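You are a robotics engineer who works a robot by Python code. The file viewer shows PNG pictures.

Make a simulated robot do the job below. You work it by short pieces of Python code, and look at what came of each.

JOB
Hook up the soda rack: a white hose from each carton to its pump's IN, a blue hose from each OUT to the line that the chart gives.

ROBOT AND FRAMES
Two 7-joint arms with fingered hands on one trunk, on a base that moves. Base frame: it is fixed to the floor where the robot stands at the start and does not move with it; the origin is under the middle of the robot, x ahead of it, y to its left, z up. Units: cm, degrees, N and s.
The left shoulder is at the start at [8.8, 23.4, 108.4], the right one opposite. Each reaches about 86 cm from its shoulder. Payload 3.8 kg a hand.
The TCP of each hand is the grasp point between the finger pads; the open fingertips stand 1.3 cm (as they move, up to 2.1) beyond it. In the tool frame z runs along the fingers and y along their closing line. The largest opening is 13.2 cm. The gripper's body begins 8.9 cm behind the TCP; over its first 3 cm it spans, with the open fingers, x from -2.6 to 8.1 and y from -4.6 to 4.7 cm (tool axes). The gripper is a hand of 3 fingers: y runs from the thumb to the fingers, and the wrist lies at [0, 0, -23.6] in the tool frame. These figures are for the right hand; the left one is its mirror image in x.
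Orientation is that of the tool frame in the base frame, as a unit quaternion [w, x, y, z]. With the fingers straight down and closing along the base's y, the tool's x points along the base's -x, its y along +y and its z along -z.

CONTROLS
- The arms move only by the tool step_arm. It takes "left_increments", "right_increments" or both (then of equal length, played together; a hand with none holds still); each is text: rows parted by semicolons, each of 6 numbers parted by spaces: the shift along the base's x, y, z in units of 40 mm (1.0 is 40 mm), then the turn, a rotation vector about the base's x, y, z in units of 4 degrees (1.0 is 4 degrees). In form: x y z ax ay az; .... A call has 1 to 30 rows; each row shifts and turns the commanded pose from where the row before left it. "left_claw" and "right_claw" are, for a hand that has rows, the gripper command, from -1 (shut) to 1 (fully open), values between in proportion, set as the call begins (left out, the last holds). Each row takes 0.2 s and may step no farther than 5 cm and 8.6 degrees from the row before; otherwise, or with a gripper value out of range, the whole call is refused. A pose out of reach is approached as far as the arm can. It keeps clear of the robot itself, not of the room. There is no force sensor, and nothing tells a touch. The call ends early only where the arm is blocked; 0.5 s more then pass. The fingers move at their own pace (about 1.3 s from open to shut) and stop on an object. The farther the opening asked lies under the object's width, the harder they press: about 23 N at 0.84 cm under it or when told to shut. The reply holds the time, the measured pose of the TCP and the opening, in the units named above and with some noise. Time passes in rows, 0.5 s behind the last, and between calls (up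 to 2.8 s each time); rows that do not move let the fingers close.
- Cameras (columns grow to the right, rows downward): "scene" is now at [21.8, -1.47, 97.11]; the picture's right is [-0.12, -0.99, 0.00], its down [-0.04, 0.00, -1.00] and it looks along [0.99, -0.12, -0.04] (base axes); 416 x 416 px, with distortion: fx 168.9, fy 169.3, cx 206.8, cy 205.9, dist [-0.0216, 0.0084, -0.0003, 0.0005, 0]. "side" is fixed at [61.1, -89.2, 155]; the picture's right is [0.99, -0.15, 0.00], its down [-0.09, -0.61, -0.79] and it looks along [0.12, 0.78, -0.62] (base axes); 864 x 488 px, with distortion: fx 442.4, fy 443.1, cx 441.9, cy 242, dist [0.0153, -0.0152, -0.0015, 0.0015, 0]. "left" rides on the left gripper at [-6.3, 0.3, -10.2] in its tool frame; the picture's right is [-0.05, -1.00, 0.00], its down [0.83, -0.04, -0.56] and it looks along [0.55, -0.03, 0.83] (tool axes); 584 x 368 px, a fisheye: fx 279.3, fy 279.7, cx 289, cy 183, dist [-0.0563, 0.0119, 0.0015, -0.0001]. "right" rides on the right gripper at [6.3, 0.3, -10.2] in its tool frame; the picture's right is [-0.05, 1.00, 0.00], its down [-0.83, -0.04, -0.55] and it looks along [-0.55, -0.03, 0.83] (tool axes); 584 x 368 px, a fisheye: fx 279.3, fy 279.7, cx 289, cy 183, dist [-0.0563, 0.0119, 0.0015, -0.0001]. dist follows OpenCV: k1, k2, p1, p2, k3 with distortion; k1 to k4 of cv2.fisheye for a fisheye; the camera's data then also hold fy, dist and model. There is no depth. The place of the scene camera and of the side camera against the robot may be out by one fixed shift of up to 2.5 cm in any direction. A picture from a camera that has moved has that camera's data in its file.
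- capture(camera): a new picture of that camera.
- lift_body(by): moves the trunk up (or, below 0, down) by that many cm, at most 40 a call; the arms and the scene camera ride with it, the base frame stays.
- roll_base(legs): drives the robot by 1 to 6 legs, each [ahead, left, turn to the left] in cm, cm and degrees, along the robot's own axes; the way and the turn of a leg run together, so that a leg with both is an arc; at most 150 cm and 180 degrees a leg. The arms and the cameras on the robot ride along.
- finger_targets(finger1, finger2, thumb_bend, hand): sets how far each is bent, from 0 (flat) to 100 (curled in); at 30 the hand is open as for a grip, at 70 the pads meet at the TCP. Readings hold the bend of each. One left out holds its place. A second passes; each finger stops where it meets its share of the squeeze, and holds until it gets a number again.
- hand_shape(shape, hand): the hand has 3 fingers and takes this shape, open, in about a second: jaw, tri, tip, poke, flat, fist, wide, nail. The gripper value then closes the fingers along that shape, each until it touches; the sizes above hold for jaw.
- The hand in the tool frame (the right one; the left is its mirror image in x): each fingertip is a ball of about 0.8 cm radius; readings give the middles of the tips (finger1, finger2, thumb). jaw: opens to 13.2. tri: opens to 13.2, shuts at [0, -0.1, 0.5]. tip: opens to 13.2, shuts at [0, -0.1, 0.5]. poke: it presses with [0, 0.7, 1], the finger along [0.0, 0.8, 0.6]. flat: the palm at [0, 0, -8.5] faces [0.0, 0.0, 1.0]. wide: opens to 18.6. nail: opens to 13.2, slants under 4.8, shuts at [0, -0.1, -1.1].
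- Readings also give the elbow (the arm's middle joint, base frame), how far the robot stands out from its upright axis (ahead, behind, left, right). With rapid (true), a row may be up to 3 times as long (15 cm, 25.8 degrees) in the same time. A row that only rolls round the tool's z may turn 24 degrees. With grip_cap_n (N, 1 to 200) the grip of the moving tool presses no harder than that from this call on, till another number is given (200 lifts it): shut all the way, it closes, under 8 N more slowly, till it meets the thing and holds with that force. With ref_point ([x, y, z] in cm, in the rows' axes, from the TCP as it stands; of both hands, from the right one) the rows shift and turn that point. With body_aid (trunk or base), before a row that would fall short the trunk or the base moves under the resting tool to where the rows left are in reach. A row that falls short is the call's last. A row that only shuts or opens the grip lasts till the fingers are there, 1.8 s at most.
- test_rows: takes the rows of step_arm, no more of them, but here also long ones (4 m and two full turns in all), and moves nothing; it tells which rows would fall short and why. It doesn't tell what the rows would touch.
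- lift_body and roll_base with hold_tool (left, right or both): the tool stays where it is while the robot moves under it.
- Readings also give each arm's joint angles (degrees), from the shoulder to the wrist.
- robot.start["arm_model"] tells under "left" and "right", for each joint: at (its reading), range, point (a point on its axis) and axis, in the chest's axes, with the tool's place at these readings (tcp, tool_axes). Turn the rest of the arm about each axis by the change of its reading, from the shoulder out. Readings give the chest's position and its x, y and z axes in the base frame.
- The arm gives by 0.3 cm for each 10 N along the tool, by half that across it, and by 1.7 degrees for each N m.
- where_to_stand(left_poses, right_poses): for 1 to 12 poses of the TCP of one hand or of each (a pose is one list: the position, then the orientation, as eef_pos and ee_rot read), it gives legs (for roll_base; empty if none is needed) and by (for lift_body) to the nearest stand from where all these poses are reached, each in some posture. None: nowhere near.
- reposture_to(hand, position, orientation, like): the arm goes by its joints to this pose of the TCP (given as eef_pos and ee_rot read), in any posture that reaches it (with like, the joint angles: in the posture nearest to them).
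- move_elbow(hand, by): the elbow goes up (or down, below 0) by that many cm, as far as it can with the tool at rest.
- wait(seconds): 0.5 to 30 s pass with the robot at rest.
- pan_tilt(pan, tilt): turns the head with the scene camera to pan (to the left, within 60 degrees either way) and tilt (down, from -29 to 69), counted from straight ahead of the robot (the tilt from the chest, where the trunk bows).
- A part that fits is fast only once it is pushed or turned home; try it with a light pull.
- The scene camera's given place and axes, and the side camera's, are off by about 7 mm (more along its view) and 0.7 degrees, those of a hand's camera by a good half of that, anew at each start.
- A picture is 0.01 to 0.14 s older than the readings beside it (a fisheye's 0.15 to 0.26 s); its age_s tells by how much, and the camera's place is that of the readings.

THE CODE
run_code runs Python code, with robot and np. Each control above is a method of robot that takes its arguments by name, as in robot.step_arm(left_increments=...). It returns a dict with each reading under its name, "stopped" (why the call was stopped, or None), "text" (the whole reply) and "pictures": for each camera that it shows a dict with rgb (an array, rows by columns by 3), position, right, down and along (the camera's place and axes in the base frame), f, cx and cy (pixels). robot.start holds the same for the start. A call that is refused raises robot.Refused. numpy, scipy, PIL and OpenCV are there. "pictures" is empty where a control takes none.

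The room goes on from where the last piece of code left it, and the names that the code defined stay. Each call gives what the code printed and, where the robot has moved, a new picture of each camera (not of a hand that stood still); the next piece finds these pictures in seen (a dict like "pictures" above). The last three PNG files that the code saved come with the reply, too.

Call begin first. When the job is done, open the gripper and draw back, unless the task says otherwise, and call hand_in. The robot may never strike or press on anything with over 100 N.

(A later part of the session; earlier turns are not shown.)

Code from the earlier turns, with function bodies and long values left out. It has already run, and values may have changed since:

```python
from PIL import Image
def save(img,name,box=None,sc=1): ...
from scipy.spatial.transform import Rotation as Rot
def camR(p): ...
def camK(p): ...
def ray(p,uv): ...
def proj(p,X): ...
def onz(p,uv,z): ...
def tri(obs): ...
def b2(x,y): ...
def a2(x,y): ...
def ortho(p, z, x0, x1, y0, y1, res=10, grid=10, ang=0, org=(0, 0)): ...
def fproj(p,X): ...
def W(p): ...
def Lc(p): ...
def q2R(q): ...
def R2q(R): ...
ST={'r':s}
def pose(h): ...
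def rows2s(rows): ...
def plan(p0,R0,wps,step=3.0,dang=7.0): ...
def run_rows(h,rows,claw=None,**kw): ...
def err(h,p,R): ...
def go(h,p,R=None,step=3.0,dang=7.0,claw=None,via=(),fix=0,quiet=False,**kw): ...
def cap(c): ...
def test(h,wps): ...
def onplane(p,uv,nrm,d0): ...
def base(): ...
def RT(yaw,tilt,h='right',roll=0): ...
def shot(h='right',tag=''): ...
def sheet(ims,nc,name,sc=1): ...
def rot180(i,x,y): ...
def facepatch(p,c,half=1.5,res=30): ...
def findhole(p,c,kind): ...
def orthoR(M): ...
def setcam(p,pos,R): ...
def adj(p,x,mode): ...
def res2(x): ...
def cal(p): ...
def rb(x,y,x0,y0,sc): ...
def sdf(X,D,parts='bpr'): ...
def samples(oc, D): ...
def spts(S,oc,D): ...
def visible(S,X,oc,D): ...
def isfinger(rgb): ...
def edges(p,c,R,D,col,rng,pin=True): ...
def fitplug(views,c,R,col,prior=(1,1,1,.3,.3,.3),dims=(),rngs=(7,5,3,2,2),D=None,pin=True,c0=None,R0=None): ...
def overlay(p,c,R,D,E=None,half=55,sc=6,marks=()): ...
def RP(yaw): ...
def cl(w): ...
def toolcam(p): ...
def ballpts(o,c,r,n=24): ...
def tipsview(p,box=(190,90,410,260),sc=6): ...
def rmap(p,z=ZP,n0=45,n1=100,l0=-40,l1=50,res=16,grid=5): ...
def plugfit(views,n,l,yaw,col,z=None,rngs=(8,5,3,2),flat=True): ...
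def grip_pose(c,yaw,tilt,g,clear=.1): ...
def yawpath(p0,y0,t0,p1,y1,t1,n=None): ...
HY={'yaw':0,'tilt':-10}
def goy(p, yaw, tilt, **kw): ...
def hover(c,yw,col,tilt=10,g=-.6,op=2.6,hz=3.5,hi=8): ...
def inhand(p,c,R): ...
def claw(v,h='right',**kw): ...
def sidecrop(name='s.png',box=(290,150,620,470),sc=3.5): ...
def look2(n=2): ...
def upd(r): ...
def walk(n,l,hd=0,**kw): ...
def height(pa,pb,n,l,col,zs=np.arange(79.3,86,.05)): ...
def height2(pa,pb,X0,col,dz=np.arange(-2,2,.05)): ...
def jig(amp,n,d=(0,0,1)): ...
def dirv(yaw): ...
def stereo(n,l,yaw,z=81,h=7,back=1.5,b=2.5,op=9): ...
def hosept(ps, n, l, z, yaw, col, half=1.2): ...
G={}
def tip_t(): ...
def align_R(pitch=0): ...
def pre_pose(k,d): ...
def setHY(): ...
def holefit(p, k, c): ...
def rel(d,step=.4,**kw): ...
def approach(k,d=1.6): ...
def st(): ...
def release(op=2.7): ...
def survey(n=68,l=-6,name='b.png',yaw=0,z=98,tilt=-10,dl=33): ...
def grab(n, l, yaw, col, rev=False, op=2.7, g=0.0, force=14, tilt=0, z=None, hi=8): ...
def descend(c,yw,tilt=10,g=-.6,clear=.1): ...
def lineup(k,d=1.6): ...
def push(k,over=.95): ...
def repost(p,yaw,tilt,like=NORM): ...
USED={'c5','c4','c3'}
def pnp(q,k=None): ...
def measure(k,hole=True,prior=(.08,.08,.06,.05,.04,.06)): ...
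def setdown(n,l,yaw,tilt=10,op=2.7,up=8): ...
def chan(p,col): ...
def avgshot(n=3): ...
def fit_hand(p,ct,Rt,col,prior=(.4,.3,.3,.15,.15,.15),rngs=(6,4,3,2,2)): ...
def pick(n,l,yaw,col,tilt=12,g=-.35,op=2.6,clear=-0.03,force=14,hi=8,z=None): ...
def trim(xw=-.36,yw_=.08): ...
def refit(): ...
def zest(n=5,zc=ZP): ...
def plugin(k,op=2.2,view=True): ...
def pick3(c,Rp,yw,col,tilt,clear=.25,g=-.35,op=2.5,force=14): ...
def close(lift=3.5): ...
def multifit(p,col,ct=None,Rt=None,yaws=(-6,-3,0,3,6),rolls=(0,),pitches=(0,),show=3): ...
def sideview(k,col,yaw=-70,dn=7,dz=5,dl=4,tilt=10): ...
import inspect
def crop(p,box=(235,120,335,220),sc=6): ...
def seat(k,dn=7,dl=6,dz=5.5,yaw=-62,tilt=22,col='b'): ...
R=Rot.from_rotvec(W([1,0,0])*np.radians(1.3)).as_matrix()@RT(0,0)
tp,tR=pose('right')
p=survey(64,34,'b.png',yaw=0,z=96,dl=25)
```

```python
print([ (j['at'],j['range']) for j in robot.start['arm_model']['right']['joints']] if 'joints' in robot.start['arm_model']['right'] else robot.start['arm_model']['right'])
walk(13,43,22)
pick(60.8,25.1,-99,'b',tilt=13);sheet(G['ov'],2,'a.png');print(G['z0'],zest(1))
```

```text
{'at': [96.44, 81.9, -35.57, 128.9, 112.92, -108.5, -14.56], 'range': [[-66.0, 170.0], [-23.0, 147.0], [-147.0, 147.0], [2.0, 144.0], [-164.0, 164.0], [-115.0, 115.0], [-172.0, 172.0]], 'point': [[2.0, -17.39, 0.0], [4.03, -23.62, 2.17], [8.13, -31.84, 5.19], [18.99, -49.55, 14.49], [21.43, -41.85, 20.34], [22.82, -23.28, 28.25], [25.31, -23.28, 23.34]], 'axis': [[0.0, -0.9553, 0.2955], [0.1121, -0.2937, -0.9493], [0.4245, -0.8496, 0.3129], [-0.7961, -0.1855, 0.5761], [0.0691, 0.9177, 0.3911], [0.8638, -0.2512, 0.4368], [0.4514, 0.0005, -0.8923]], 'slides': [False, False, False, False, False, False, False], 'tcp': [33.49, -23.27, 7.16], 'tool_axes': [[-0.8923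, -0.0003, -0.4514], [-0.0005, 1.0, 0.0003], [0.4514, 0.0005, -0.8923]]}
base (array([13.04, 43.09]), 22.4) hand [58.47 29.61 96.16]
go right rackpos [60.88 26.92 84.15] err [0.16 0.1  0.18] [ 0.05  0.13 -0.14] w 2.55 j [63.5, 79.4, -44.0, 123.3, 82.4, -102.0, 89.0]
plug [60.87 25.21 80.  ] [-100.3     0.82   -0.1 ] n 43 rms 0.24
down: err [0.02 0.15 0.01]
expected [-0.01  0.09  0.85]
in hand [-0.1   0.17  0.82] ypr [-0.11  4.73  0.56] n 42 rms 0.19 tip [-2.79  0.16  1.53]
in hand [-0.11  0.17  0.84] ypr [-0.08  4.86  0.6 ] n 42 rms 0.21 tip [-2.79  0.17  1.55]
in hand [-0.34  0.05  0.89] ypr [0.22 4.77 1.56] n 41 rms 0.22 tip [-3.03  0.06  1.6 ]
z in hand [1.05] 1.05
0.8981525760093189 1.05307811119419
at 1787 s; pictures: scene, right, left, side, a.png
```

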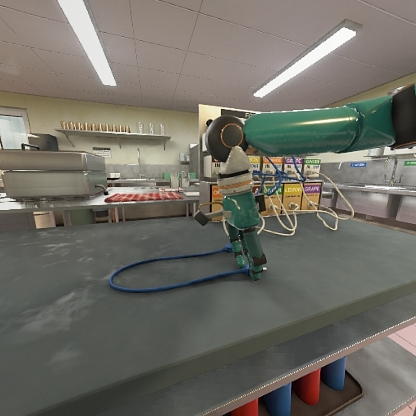

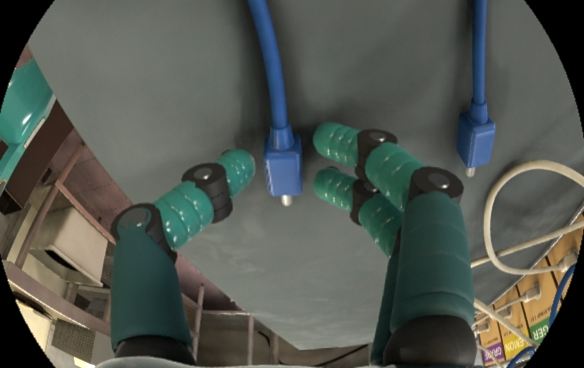

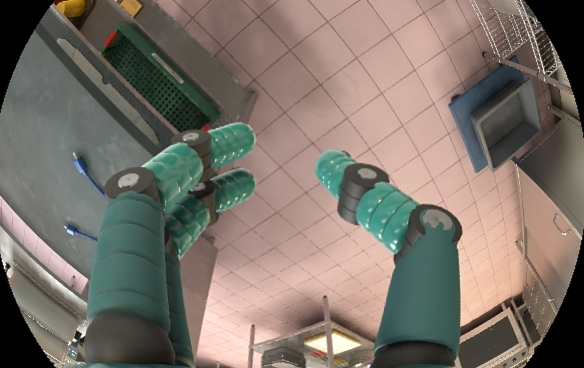

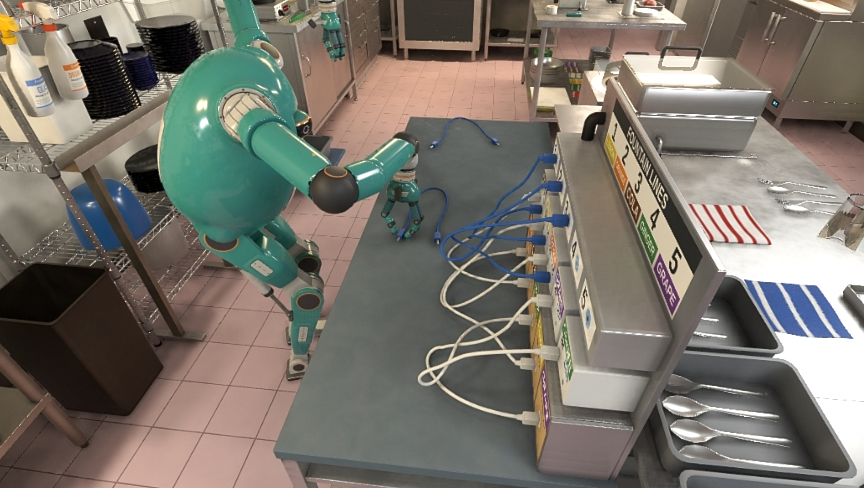

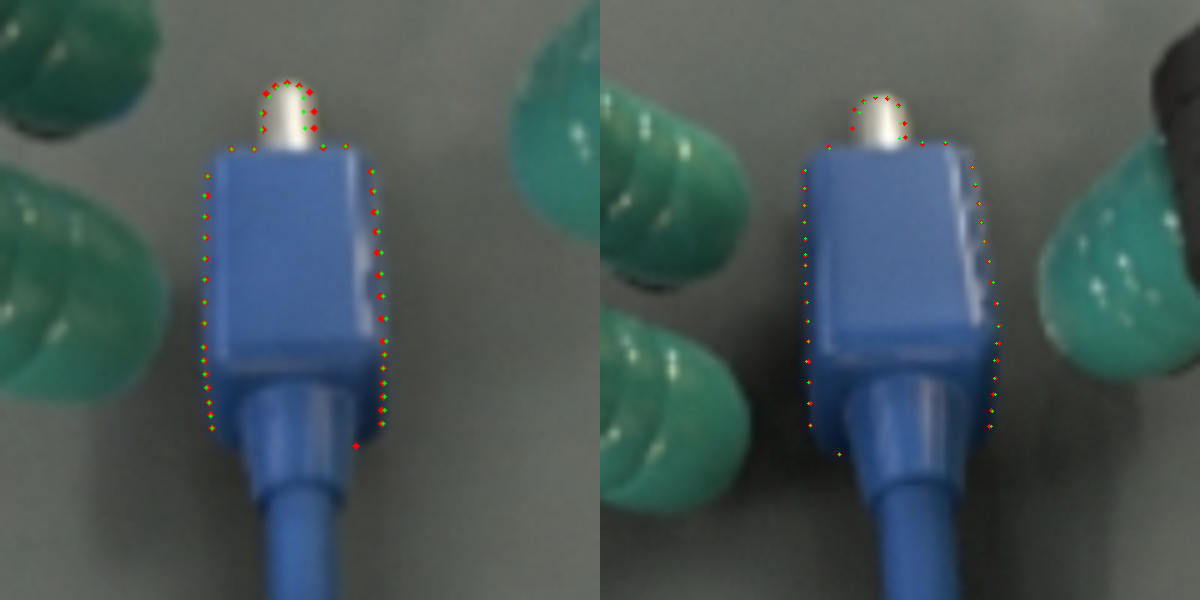

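```python
G['z0']=.93
close(4)
goy(W([61,27,96]),-70,15,step=2)
```

```text
w 1.41
score 18.3 [-0.43  0.1   0.94] [-2.61  3.16 -1.93] n 31 tip [-3.14 -0.03  1.58]
w 1.44
in hand [-0.42  0.08  0.93] ypr [-2.46  2.73 -1.6 ] n 31 rms 0.23 tip [-3.13 -0.04  1.54]
go right rackpos [60.93 27.01 95.97] err [ 0.06 -0.02  0.03] [-0.28  0.02 -0.02] w 1.44 j [82.3, 87.3, -46.0, 128.4, 94.5, -108.3, 64.1]
at 1792 s; pictures: scene, right, side, a.png
```

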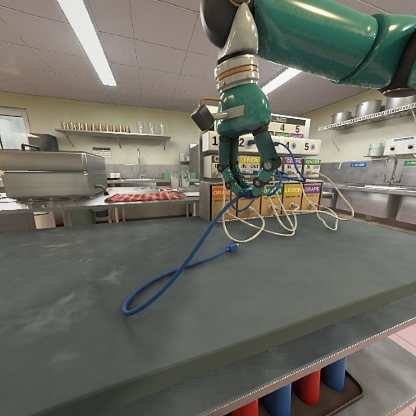

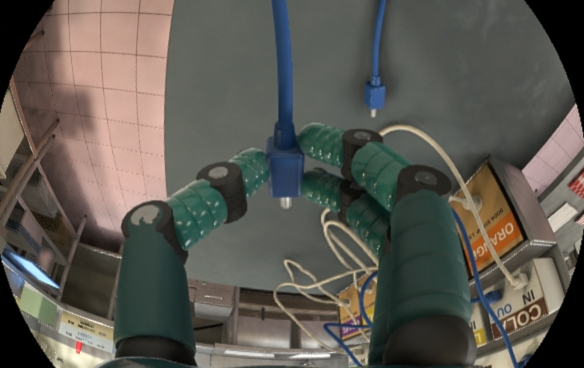

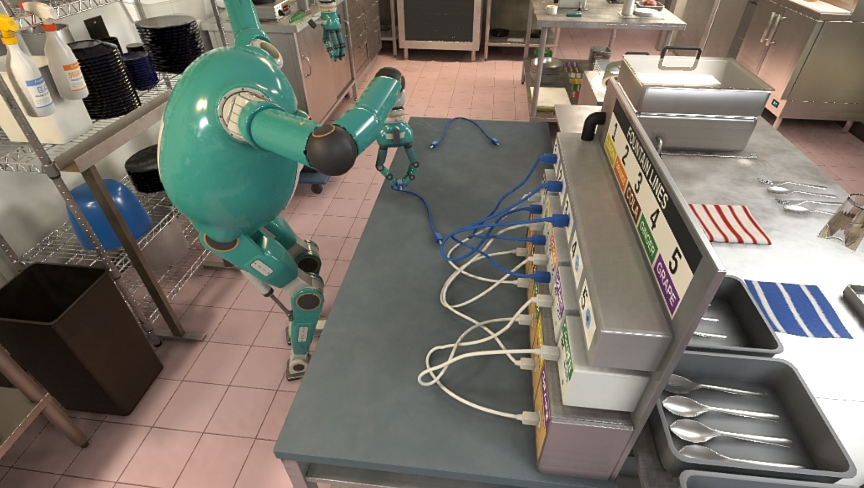

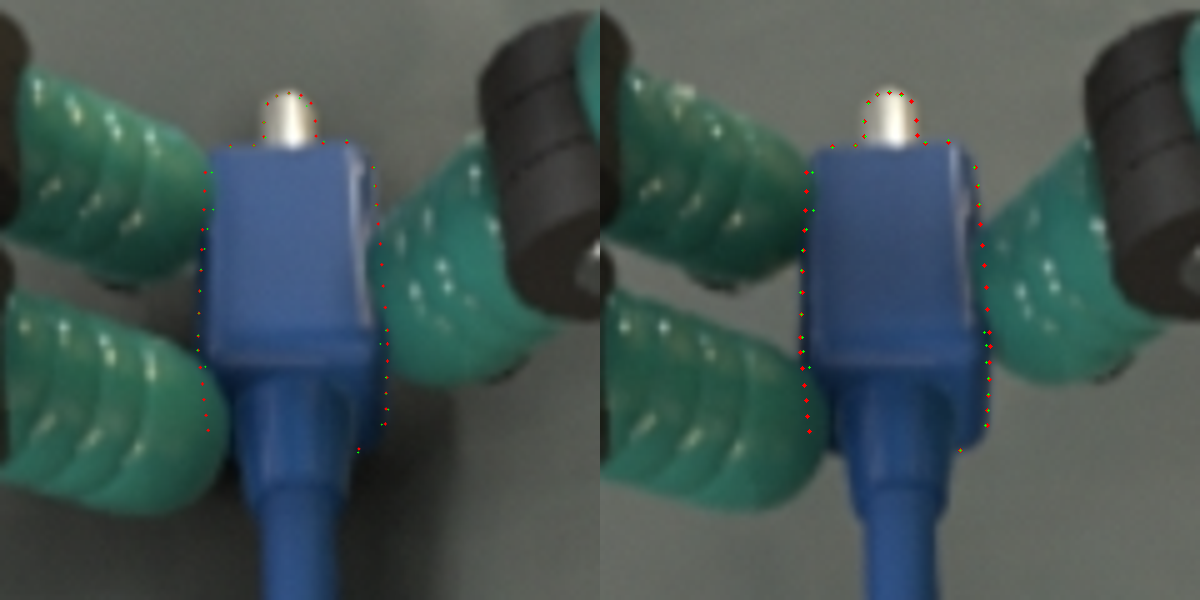

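```python
goy(W([64,33,110]),-45,35,step=2,quiet=True)
goy(W([66,33,124]),-20,55,step=2,quiet=True)
goy(W([66,31,141]),0,72,step=2)
upd(robot.wait(seconds=1.5))
```

```text
go right rackpos [ 66.03  31.05 141.23] err [-0.04 -0.04 -0.23] [ 0.34  0.24 -0.27] w 1.24 j [158.9, 87.4, -71.0, 115.7, 70.5, -109.0, -23.8]
at 1800 s; pictures: scene, right, side
```

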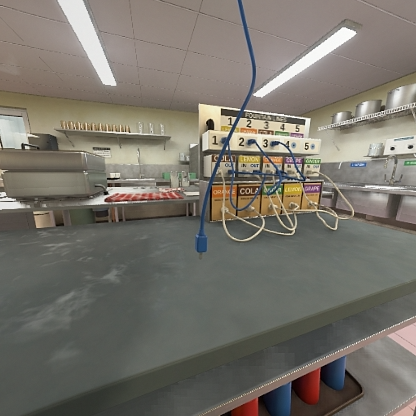

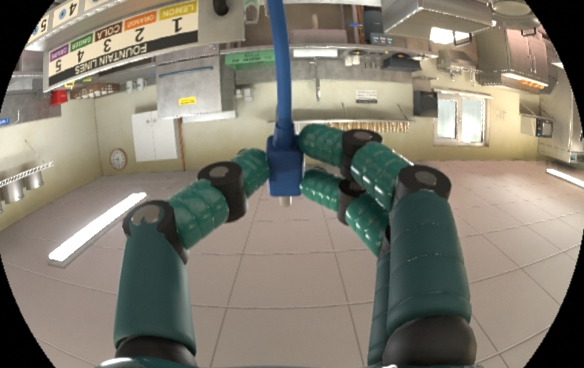

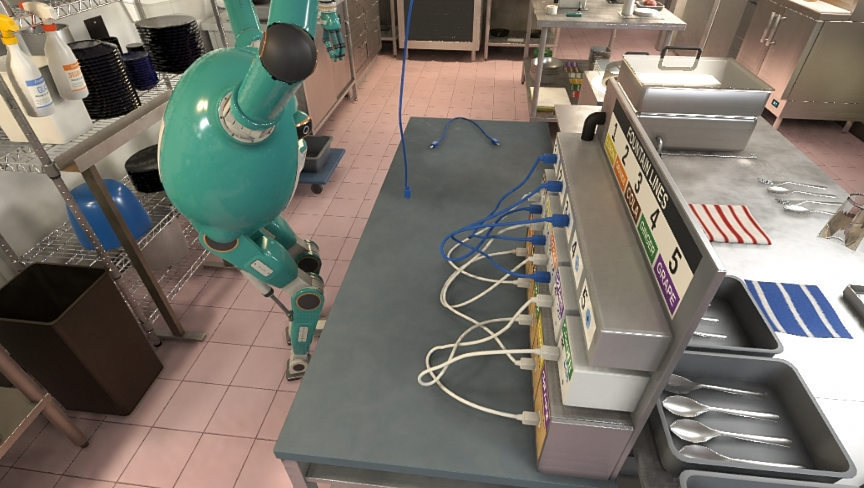

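```python
walk(10.5,4,22)
upd(robot.wait(seconds=3))
ps=cap('side');pc=cap('scene')
print(Lc(pose('right')[0]))
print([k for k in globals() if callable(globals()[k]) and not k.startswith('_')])
```

```text
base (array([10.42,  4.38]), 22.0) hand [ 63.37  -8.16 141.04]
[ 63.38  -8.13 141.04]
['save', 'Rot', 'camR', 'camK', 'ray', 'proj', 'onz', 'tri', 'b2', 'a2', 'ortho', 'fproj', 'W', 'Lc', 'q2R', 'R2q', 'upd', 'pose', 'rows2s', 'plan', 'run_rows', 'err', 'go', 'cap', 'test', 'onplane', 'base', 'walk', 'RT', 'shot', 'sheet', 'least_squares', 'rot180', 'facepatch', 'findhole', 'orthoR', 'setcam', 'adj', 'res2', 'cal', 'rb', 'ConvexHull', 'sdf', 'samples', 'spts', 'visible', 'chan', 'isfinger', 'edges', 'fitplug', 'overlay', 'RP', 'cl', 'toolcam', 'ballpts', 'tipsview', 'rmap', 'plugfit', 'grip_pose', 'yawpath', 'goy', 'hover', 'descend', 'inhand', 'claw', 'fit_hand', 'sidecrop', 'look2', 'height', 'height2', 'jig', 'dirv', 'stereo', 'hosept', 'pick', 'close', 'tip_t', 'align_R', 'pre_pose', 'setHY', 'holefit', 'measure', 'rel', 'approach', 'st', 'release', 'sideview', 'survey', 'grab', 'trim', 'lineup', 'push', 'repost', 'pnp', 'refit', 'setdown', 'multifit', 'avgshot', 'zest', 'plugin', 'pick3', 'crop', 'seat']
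at 1810 s; pictures: scene, right, left, side
```

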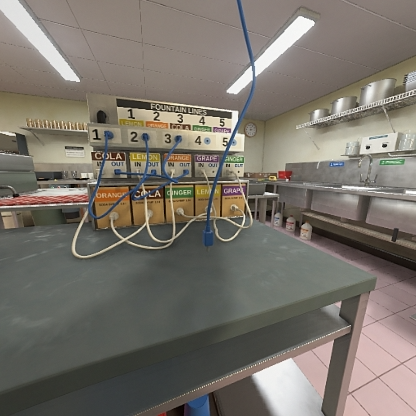

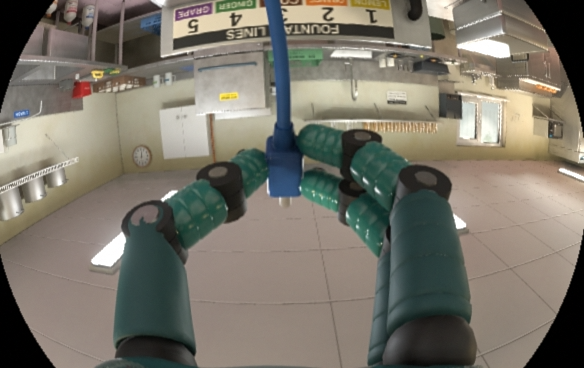

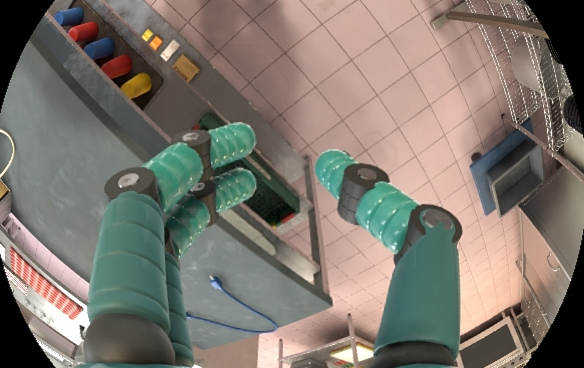

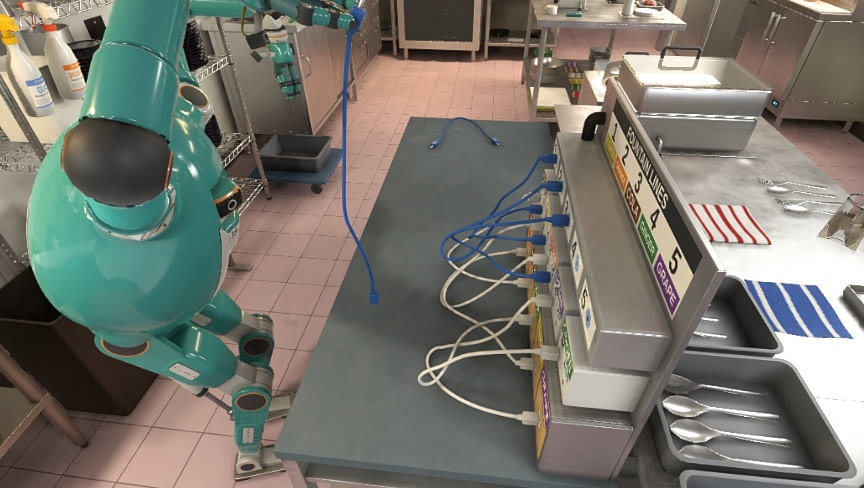

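```python
for a,b in [((209,238),(374,297)),((254,70),(346,205))]:
    try: 
        x=tri([(pc,a),(ps,b)]);print(x, Lc(x[0] if isinstance(x,tuple) else x))
    except Exception as e: print(e)
```

```text
(array([ 56.73, -20.71,  87.48]), [0.18, 0.18]) [60.12 -5.64 87.48]
(array([ 54.91, -28.86, 116.61]), [0.1, 0.1]) [ 60.44 -13.98 116.61]
at 1810 s; pictures: none, as the robot has not moved
```

```python
goy(W([63.2,-7.6,135.2]),0,71,step=1.2,quiet=True)
goy(W([64.5,-15,130]),0,64,step=1.2,quiet=True)
goy(W([68,-23,121]),0,50,step=1.5)
```

```text
go right rackpos [ 68.   -23.06 121.  ] err [ 0.02  0.06 -0.  ] [ 0.25  0.05 -0.01] w 1.38 j [142.1, 121.4, -78.1, 124.6, 82.3, -90.5, -38.3]
at 1816 s; pictures: scene, right, side
```

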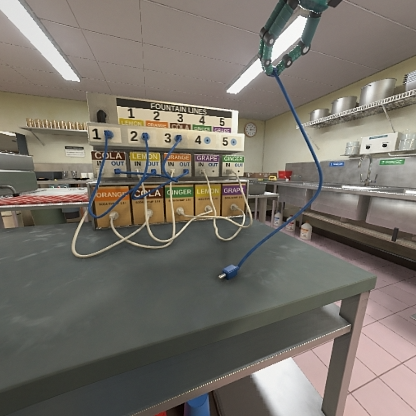

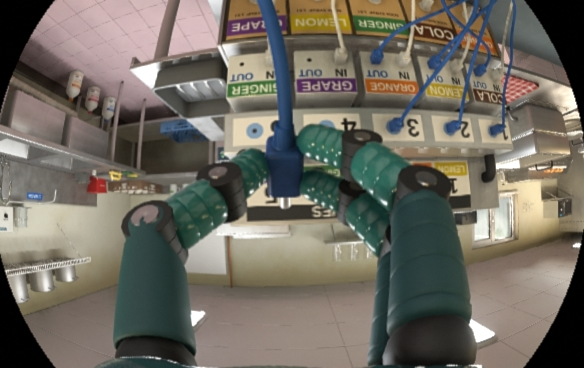

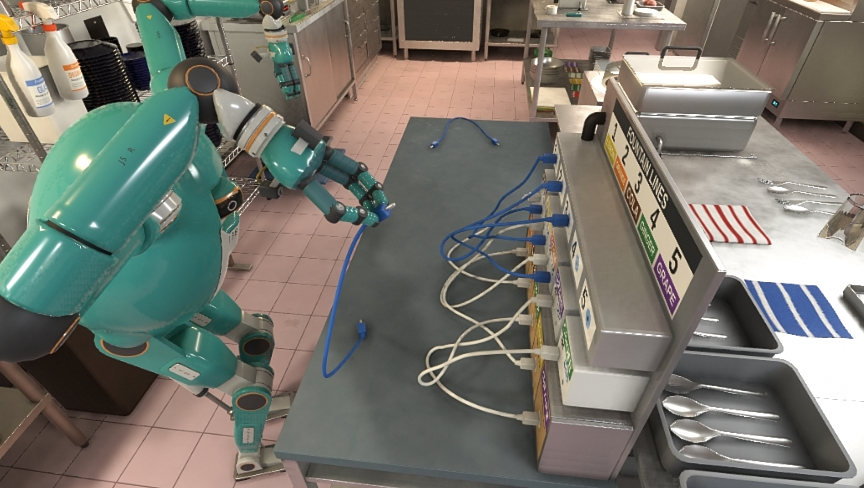

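```python
goy(W([77,-28.5,111]),0,32,step=1.5,quiet=True)
goy(W([82,-30.5,105]),0,20,step=1.5)
walk(20.3,-6,25,hold_tool='right')
goy(W([86.5,-30.8,100]),2,12,step=1.5)
o=multifit(avgshot(2),'b',yaws=(-4,0,4),pitches=(0,-4,-8));save(o,'a.png')
```

```text
go right rackpos [ 81.81 -30.24 105.02] err [ 0.12 -0.3  -0.02] [-0.23  0.36  0.07] w 1.35 j [127.3, 102.2, -100.4, 77.3, 98.7, -77.8, -67.1]
base (array([20.06, -6.77]), 25.1) hand [ 81.8  -30.1  105.07]
go right rackpos [ 86.44 -30.95  99.93] err [0.09 0.13 0.07] [-0.02  0.25 -0.12] w 1.36 j [121.4, 104.0, -96.7, 95.2, 98.9, -80.0, -51.3]
score 19.7 [-0.48  0.06  0.92] [-4.74 -1.72 -1.53] n 30 tip [-3.22 -0.17  1.32]
score 19.6 [-0.48  0.06  0.93] [-4.79 -1.59 -1.51] n 30 tip [-3.22 -0.17  1.33]
score 19.6 [-0.48  0.06  0.92] [-4.82 -1.78 -1.62] n 30 tip [-3.22 -0.17  1.32]
at 1826 s; pictures: scene, right, left, side, a.png
```

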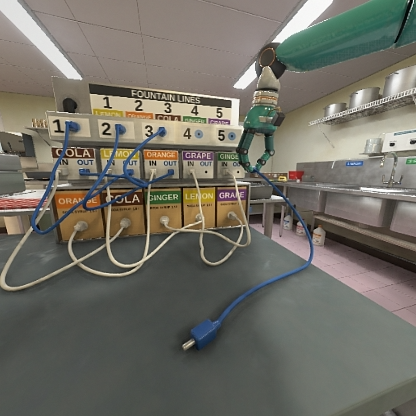

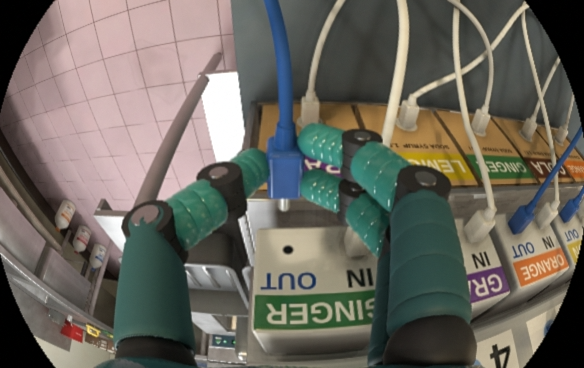

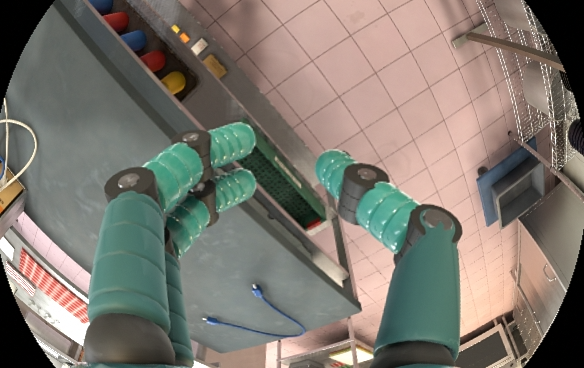

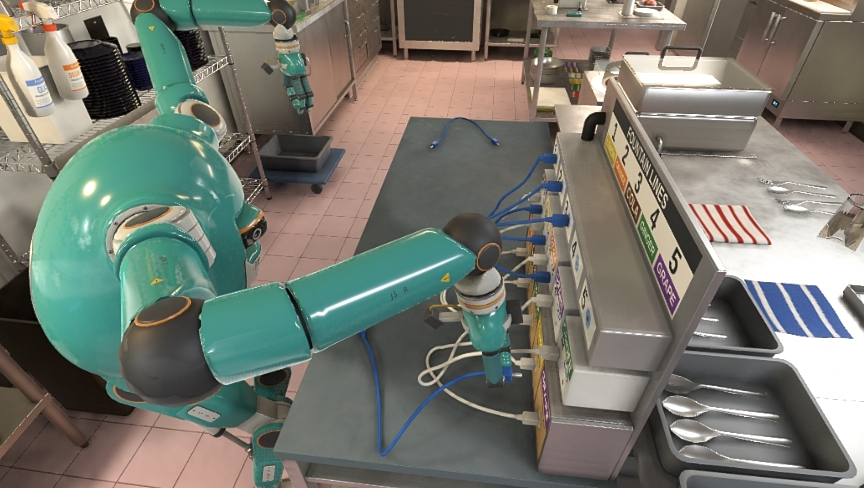

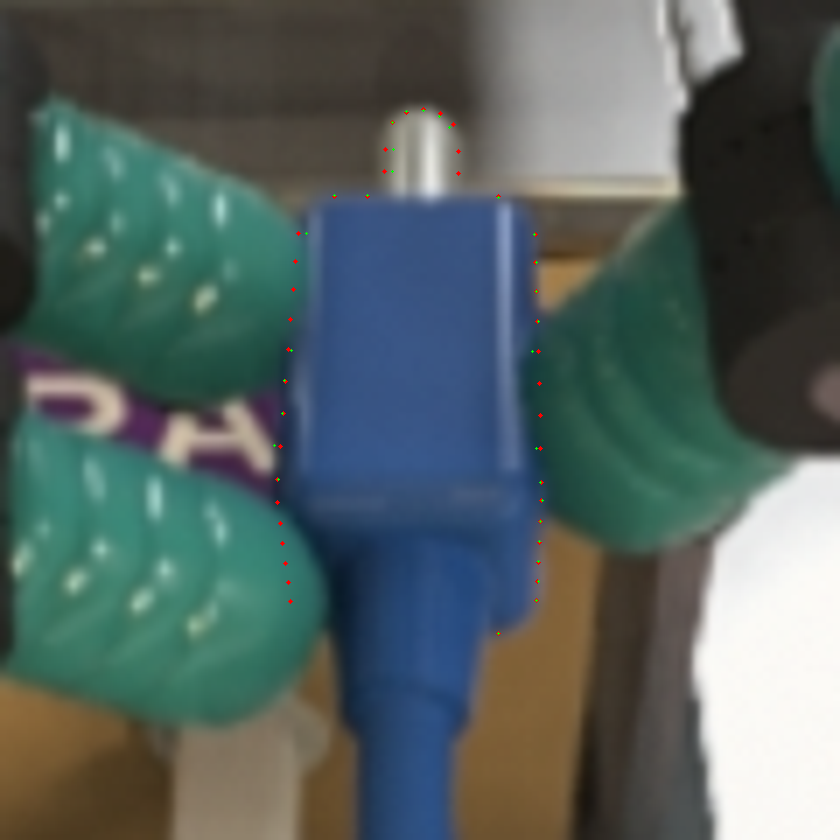

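```python
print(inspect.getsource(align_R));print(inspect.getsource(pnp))
e=lineup('o5');print(e,HY);save(G['im'],'b.png')
```

```text
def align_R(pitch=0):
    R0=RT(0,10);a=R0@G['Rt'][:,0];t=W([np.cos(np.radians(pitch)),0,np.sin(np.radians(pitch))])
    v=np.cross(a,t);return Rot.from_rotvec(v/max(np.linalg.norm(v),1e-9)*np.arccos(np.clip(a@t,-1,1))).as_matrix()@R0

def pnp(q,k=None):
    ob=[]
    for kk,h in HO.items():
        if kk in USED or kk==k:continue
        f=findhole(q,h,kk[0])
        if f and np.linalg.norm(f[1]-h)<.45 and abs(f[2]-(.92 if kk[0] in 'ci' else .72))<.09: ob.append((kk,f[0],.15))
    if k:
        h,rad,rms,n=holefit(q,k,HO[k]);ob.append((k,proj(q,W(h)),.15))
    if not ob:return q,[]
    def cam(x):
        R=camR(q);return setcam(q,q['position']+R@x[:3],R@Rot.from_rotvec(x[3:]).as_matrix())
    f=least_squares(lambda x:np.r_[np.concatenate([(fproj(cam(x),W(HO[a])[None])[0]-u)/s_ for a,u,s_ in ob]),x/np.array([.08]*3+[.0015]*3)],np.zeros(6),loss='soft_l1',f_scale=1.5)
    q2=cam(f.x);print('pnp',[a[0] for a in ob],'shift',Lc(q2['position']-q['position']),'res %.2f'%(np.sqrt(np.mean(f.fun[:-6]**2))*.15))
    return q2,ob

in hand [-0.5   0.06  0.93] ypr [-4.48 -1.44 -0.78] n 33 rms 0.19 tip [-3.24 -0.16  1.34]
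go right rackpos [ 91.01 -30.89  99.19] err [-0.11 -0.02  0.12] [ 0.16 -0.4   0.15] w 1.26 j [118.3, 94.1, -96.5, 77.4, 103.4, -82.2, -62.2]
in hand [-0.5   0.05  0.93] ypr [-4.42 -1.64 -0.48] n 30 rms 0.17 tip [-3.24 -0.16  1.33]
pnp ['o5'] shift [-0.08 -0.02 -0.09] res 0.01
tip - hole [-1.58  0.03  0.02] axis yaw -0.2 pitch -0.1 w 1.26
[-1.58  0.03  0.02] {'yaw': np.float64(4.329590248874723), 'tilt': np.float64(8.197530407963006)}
at 1830 s; pictures: scene, right, side, b.png
```

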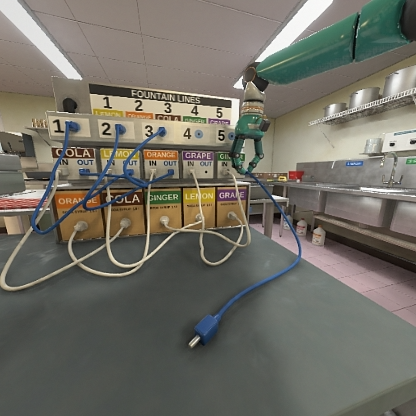

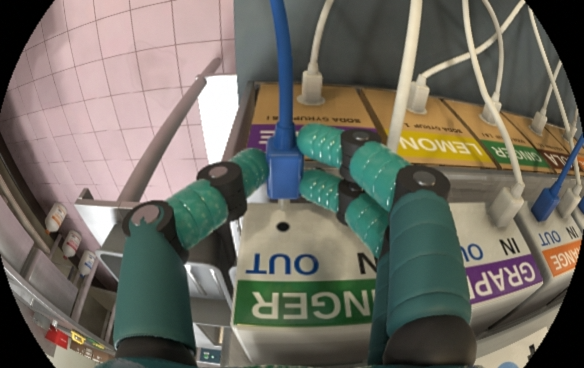

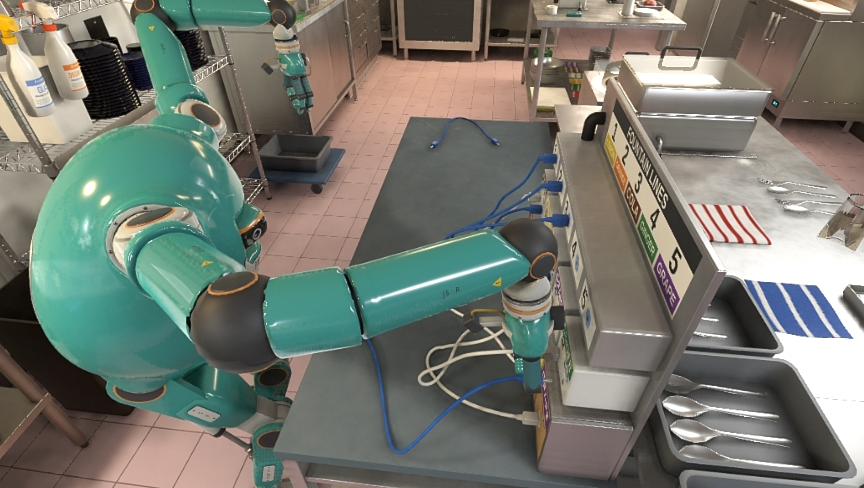

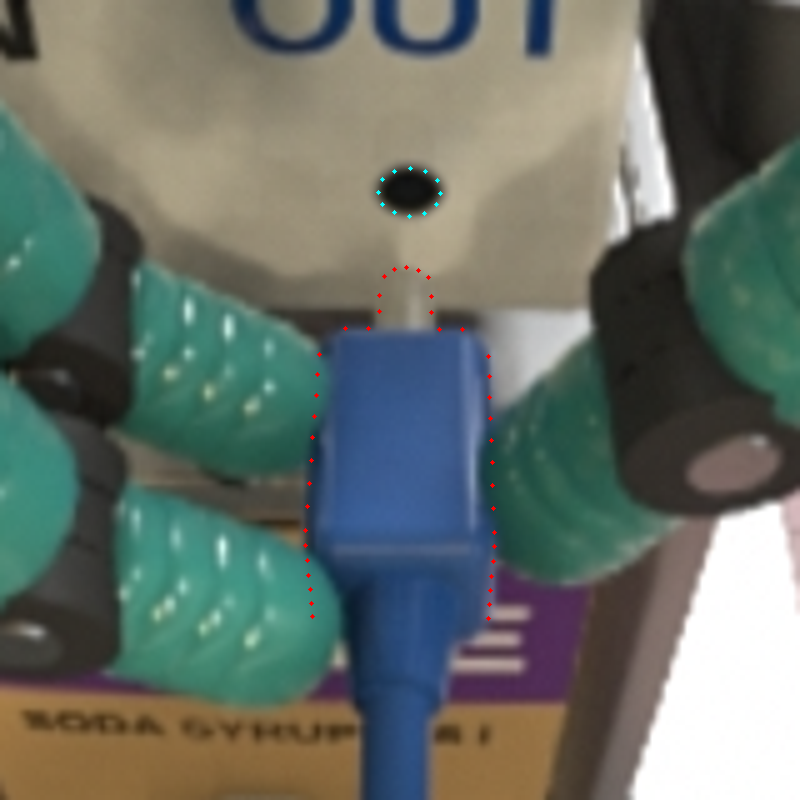

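```python
ps=cap('side');pc=cap('scene')
im=np.array(Image.fromarray(ps['rgb']).crop((470,230,630,410)).resize((960,1080),Image.BICUBIC));save(im,'a.png')
tp,tR=pose('right')
for uv in [(565,312),(565,328),(552,308)]:
  for l in (-28.5,-31,-33.5):
    d=Lc(ray(ps,uv));o=Lc(ps['position']);x=o+d*(l-o[1])/d[1];print(uv,x,tR.T@(W(x)-tp))
for uv in [(590,362),(590,345)]:
    d=Lc(ray(ps,uv));o=Lc(ps['position']);x=o+d*(97.43-o[0])/d[0];print('panel',uv,x)
```

```text
(565, 312) [ 93.72 -28.5  111.29] [ -4.58   2.15 -11.58]
(565, 312) [ 93.02 -31.   113.87] [ -4.06  -0.3  -14.26]
(565, 312) [ 92.31 -33.5  116.46] [ -3.54  -2.75 -16.94]
(565, 328) [ 94.25 -28.5  108.16] [-4.65  2.12 -8.41]
(565, 328) [ 93.51 -31.   110.93] [ -4.12  -0.33 -11.28]
(565, 328) [ 92.77 -33.5  113.7 ] [ -3.6   -2.78 -14.15]
(552, 308) [ 91.94 -28.5  111.85] [ -2.89   2.28 -12.39]
(552, 308) [ 91.34 -31.   114.4 ] [ -2.47  -0.18 -15.02]
(552, 308) [ 90.73 -33.5  116.95] [ -2.05  -2.63 -17.65]
panel (590, 362) [ 97.43 -32.27 106.11]
panel (590, 345) [ 97.43 -30.51 107.45]
at 1830 s; pictures: a.png
```

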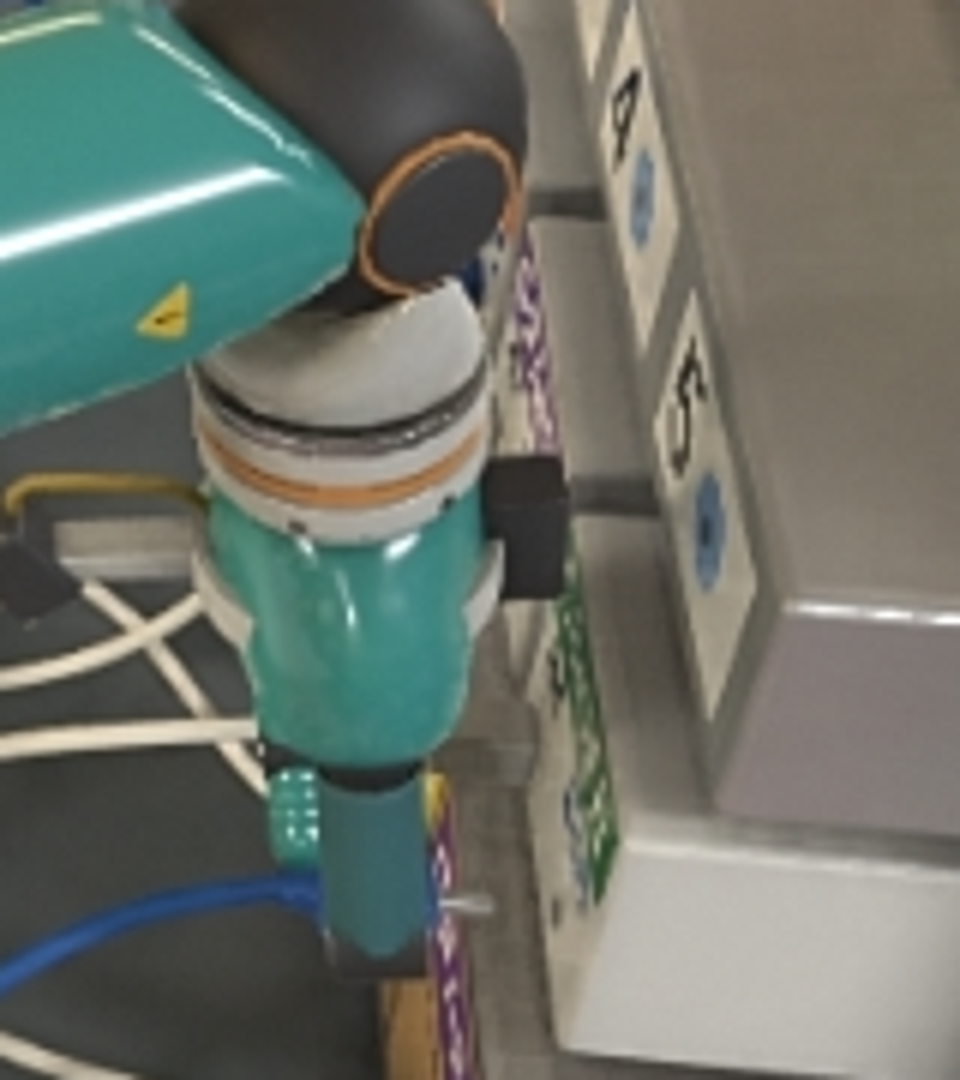

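```python
def push(k,over=.95):
    e=G['e'];rel([-e[0]-.3,-e[1],-e[2]],step=.4)
    rel([1.2,0,0],step=.15);e1,ax=measure(k,hole=False,prior=(.1,.05,.02,.02,.02,.03));ims=[G['im']]
    if e1[0]<.45:
        print('NOT IN');rel([-2.3,0,0]);sheet(ims,1,'c.png');return False
    rel([.52+over,0,0],step=.15);st();e2,ax=measure(k,hole=False,prior=(.1,.05,.02,.02,.02,.03));ims.append(G['im'])
    rel([-over-.4,0,0],step=.2);st();e3,ax=measure(k,hole=False,prior=(.1,.05,.02,.02,.02,.03));ims.append(G['im'])
    rel([.4+over,0,0],step=.2);st();rel([-over+.25,0,0],step=.3)
    print('depth in / home / pulled',e1[0].round(2),e2[0].round(2),e3[0].round(2))
    sheet(ims,3,'c.png',.75)
    return e2[0]>1.25 and e3[0]>1.2
ok=push('o5');print(ok)
```

```text
in hand [-0.5   0.09  0.93] ypr [-3.89 -1.77 -0.47] n 29 rms 0.20 tip [-3.24 -0.1   1.33]
pnp ['o4'] shift [0.04 0.   0.05] res 0.01
tip - hole [ 0.85  0.06 -0.14] axis yaw 0.4 pitch -0.3 w 1.26
tcp [ 94.15 -30.95  99.23] tilt 7.17 cam [ 86.6  -31.11 108.59] w 1.28
in hand [-0.35  0.11  0.92] ypr [-3.55 -1.17 -0.15] n 26 rms 0.27 tip [-3.09 -0.06  1.35]
pnp ['o4'] shift [0.02 0.03 0.05] res 0.01
tip - hole [ 1.49  0.1  -0.13] axis yaw 0.9 pitch -1.6 w 1.28
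tcp [ 93.88 -30.87  99.22] tilt 8.31 cam [ 86.23 -31.15 108.46] w 1.27
in hand [-0.58  0.1   0.96] ypr [-4.24 -1.06 -0.06] n 29 rms 0.22 tip [-3.31 -0.1   1.39]
pnp ['o4'] shift [-0.05  0.04 -0.01] res 0.01
tip - hole [ 1.45  0.07 -0.12] axis yaw 0.2 pitch -0.5 w 1.27
tcp [ 94.22 -30.94  99.21] tilt 7.28 cam [ 86.6  -31.19 108.56] w 1.28
depth in / home / pulled 0.85 1.49 1.45
True
at 1841 s; pictures: scene, right, side, c.png
```

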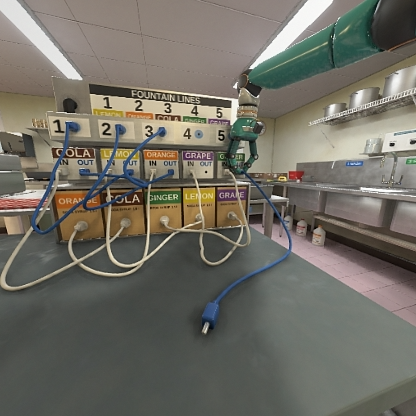

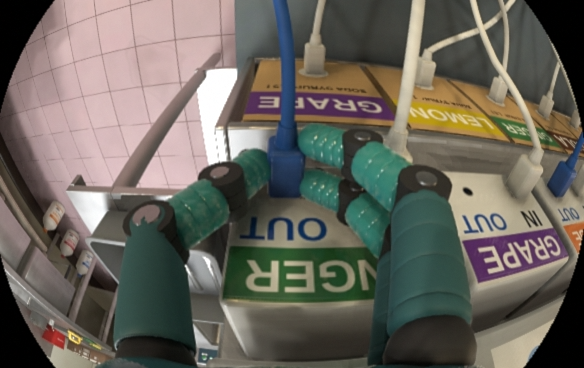

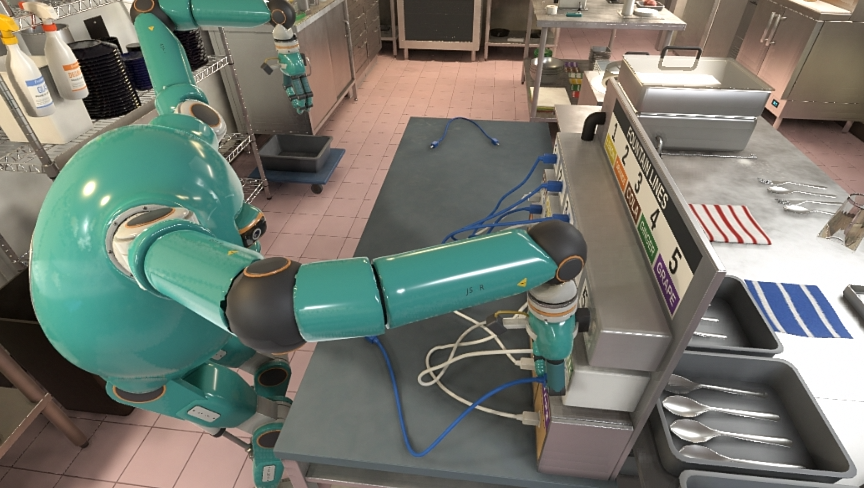

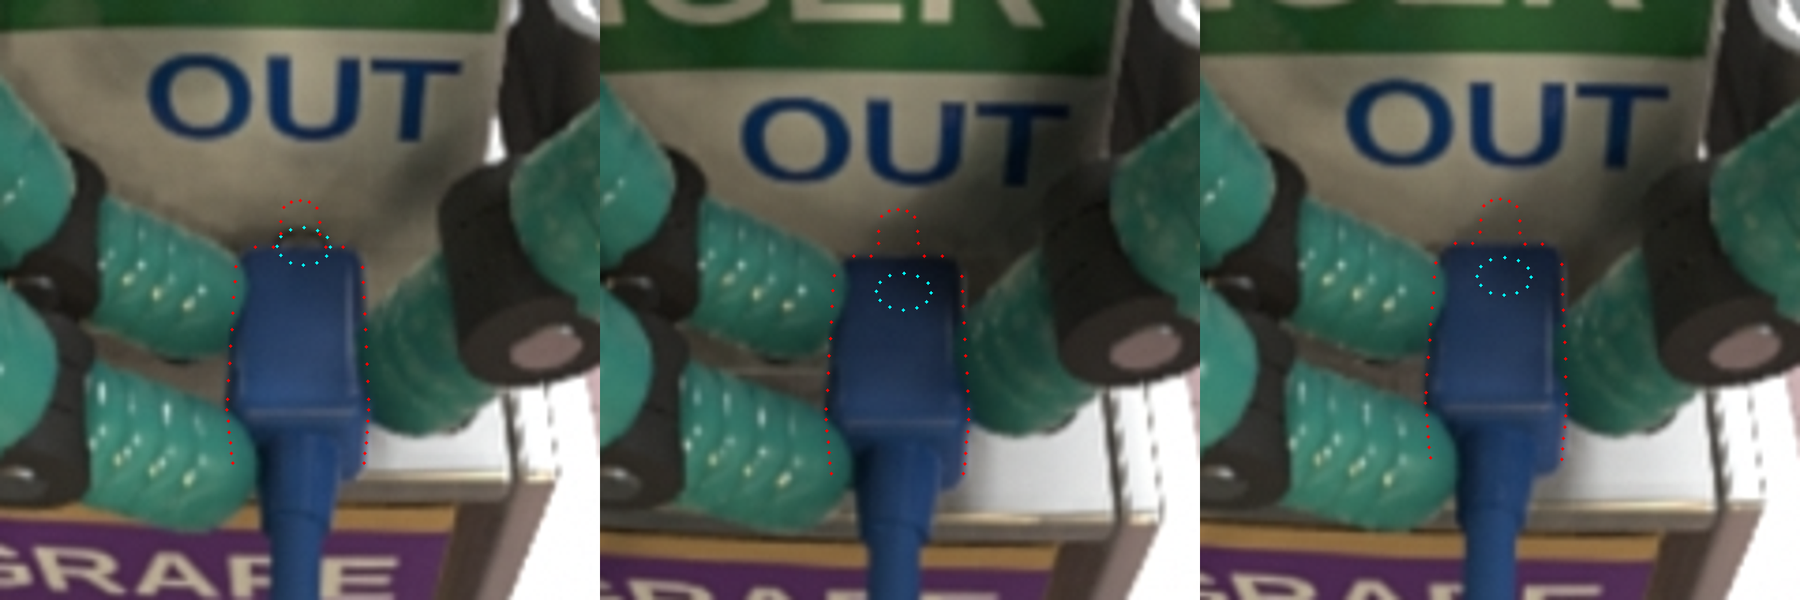

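```python
USED.add('o5');release(2.2)
o=sideview('o5','b',yaw=-60,dn=8,dz=6,dl=6);save(o,'a.png')
```

```text
seat o5 gap 0.04 [-1.4  -0.01 -0.  ] [ -0.66   0.29 -12.45] n 32 rms 0.26
at 1848 s; pictures: scene, right, side, a.png
```

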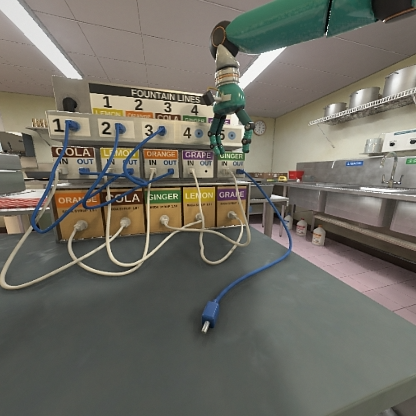

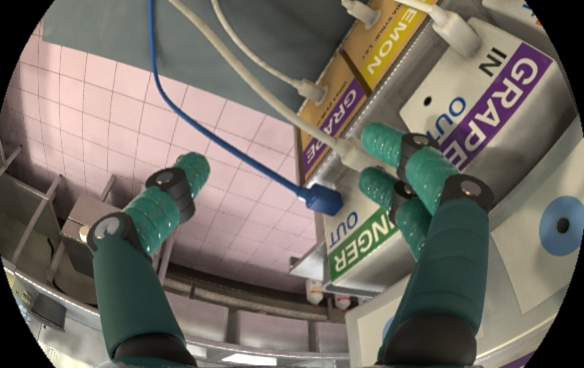

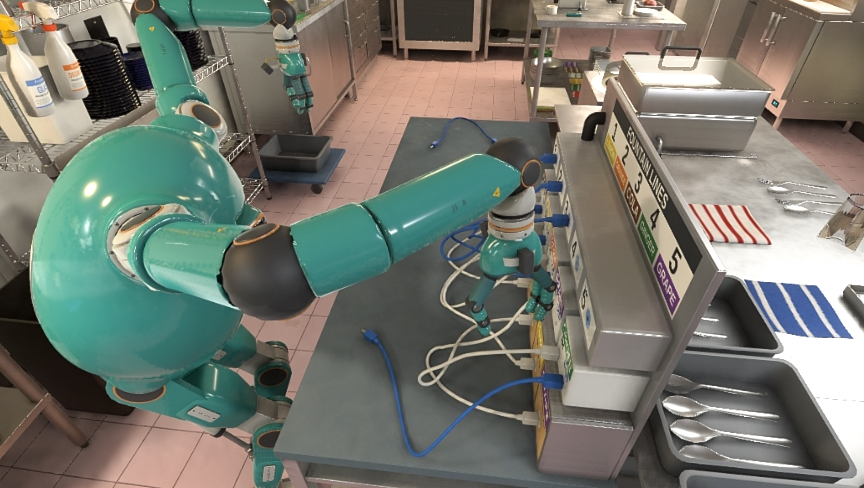

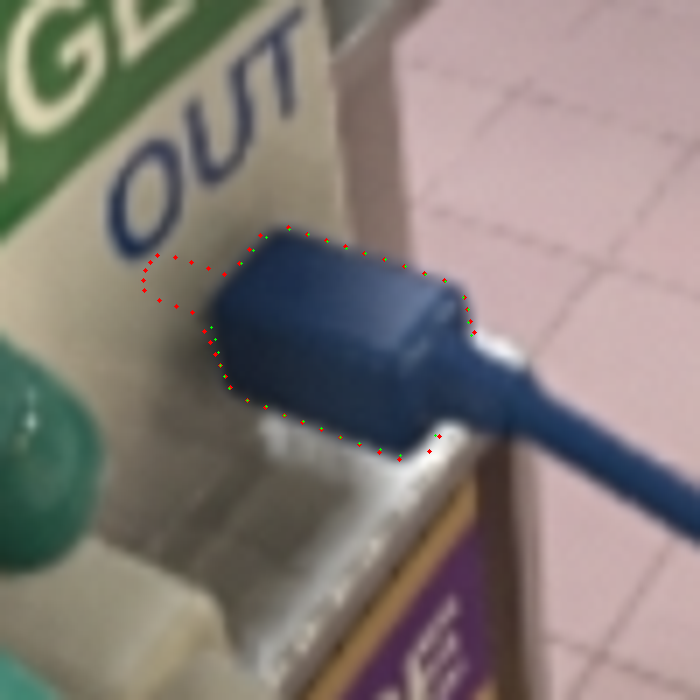

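```python
goy(W([80,-22,108]),-30,20,quiet=True);goy(W([70,-18,108]),-20,30)
ps=cap('side')
for uv in [(262,185),(335,185),(340,150),(315,192),(265,207),(325,125)]:
    print(uv,Lc(onz(ps,uv,10)).round(0), Lc(onz(ps,uv,0)).round(0))
print({k:v for k,v in ST['r'].items() if 'stand' in k or 'out' in k or 'left_eef' in k or 'elbow' in k})
print(Lc(pose('left')[0]),base())
```

```text
go right rackpos [ 70.19 -17.99 107.8 ] err [-0.19  0.04  0.2 ] [-0.08 -0.39 -0.26] w 6.97 j [141.8, 94.0, -91.6, 136.0, 94.6, -101.3, 21.5]
(262, 185) [-58. 160.  10.] [-67. 176.   0.]
(335, 185) [-12. 165.  10.] [-18. 181.   0.]
(340, 150) [-23. 213.  10.] [-30. 233.   0.]
(315, 192) [-22. 155.  10.] [-29. 171.   0.]
(265, 207) [-45. 136.  10.] [-54. 150.   0.]
(325, 125) [-47. 255.  10.] [-56. 277.   0.]
{'left_eef_pos': [40.22, 39.12, 106.04], 'left_elbow': [10.05, 38.12, 129.8], 'right_elbow': [45.66, -57.45, 127.29], "right joints allow a turn about the tool's z of": [150.0, -190.0], 'stands out': [45.7, 28.0, 57.2, 57.1]}
[ 28.98  48.05 106.04] (array([20.06, -6.77]), 25.0)
at 1851 s; pictures: scene, right, side
```

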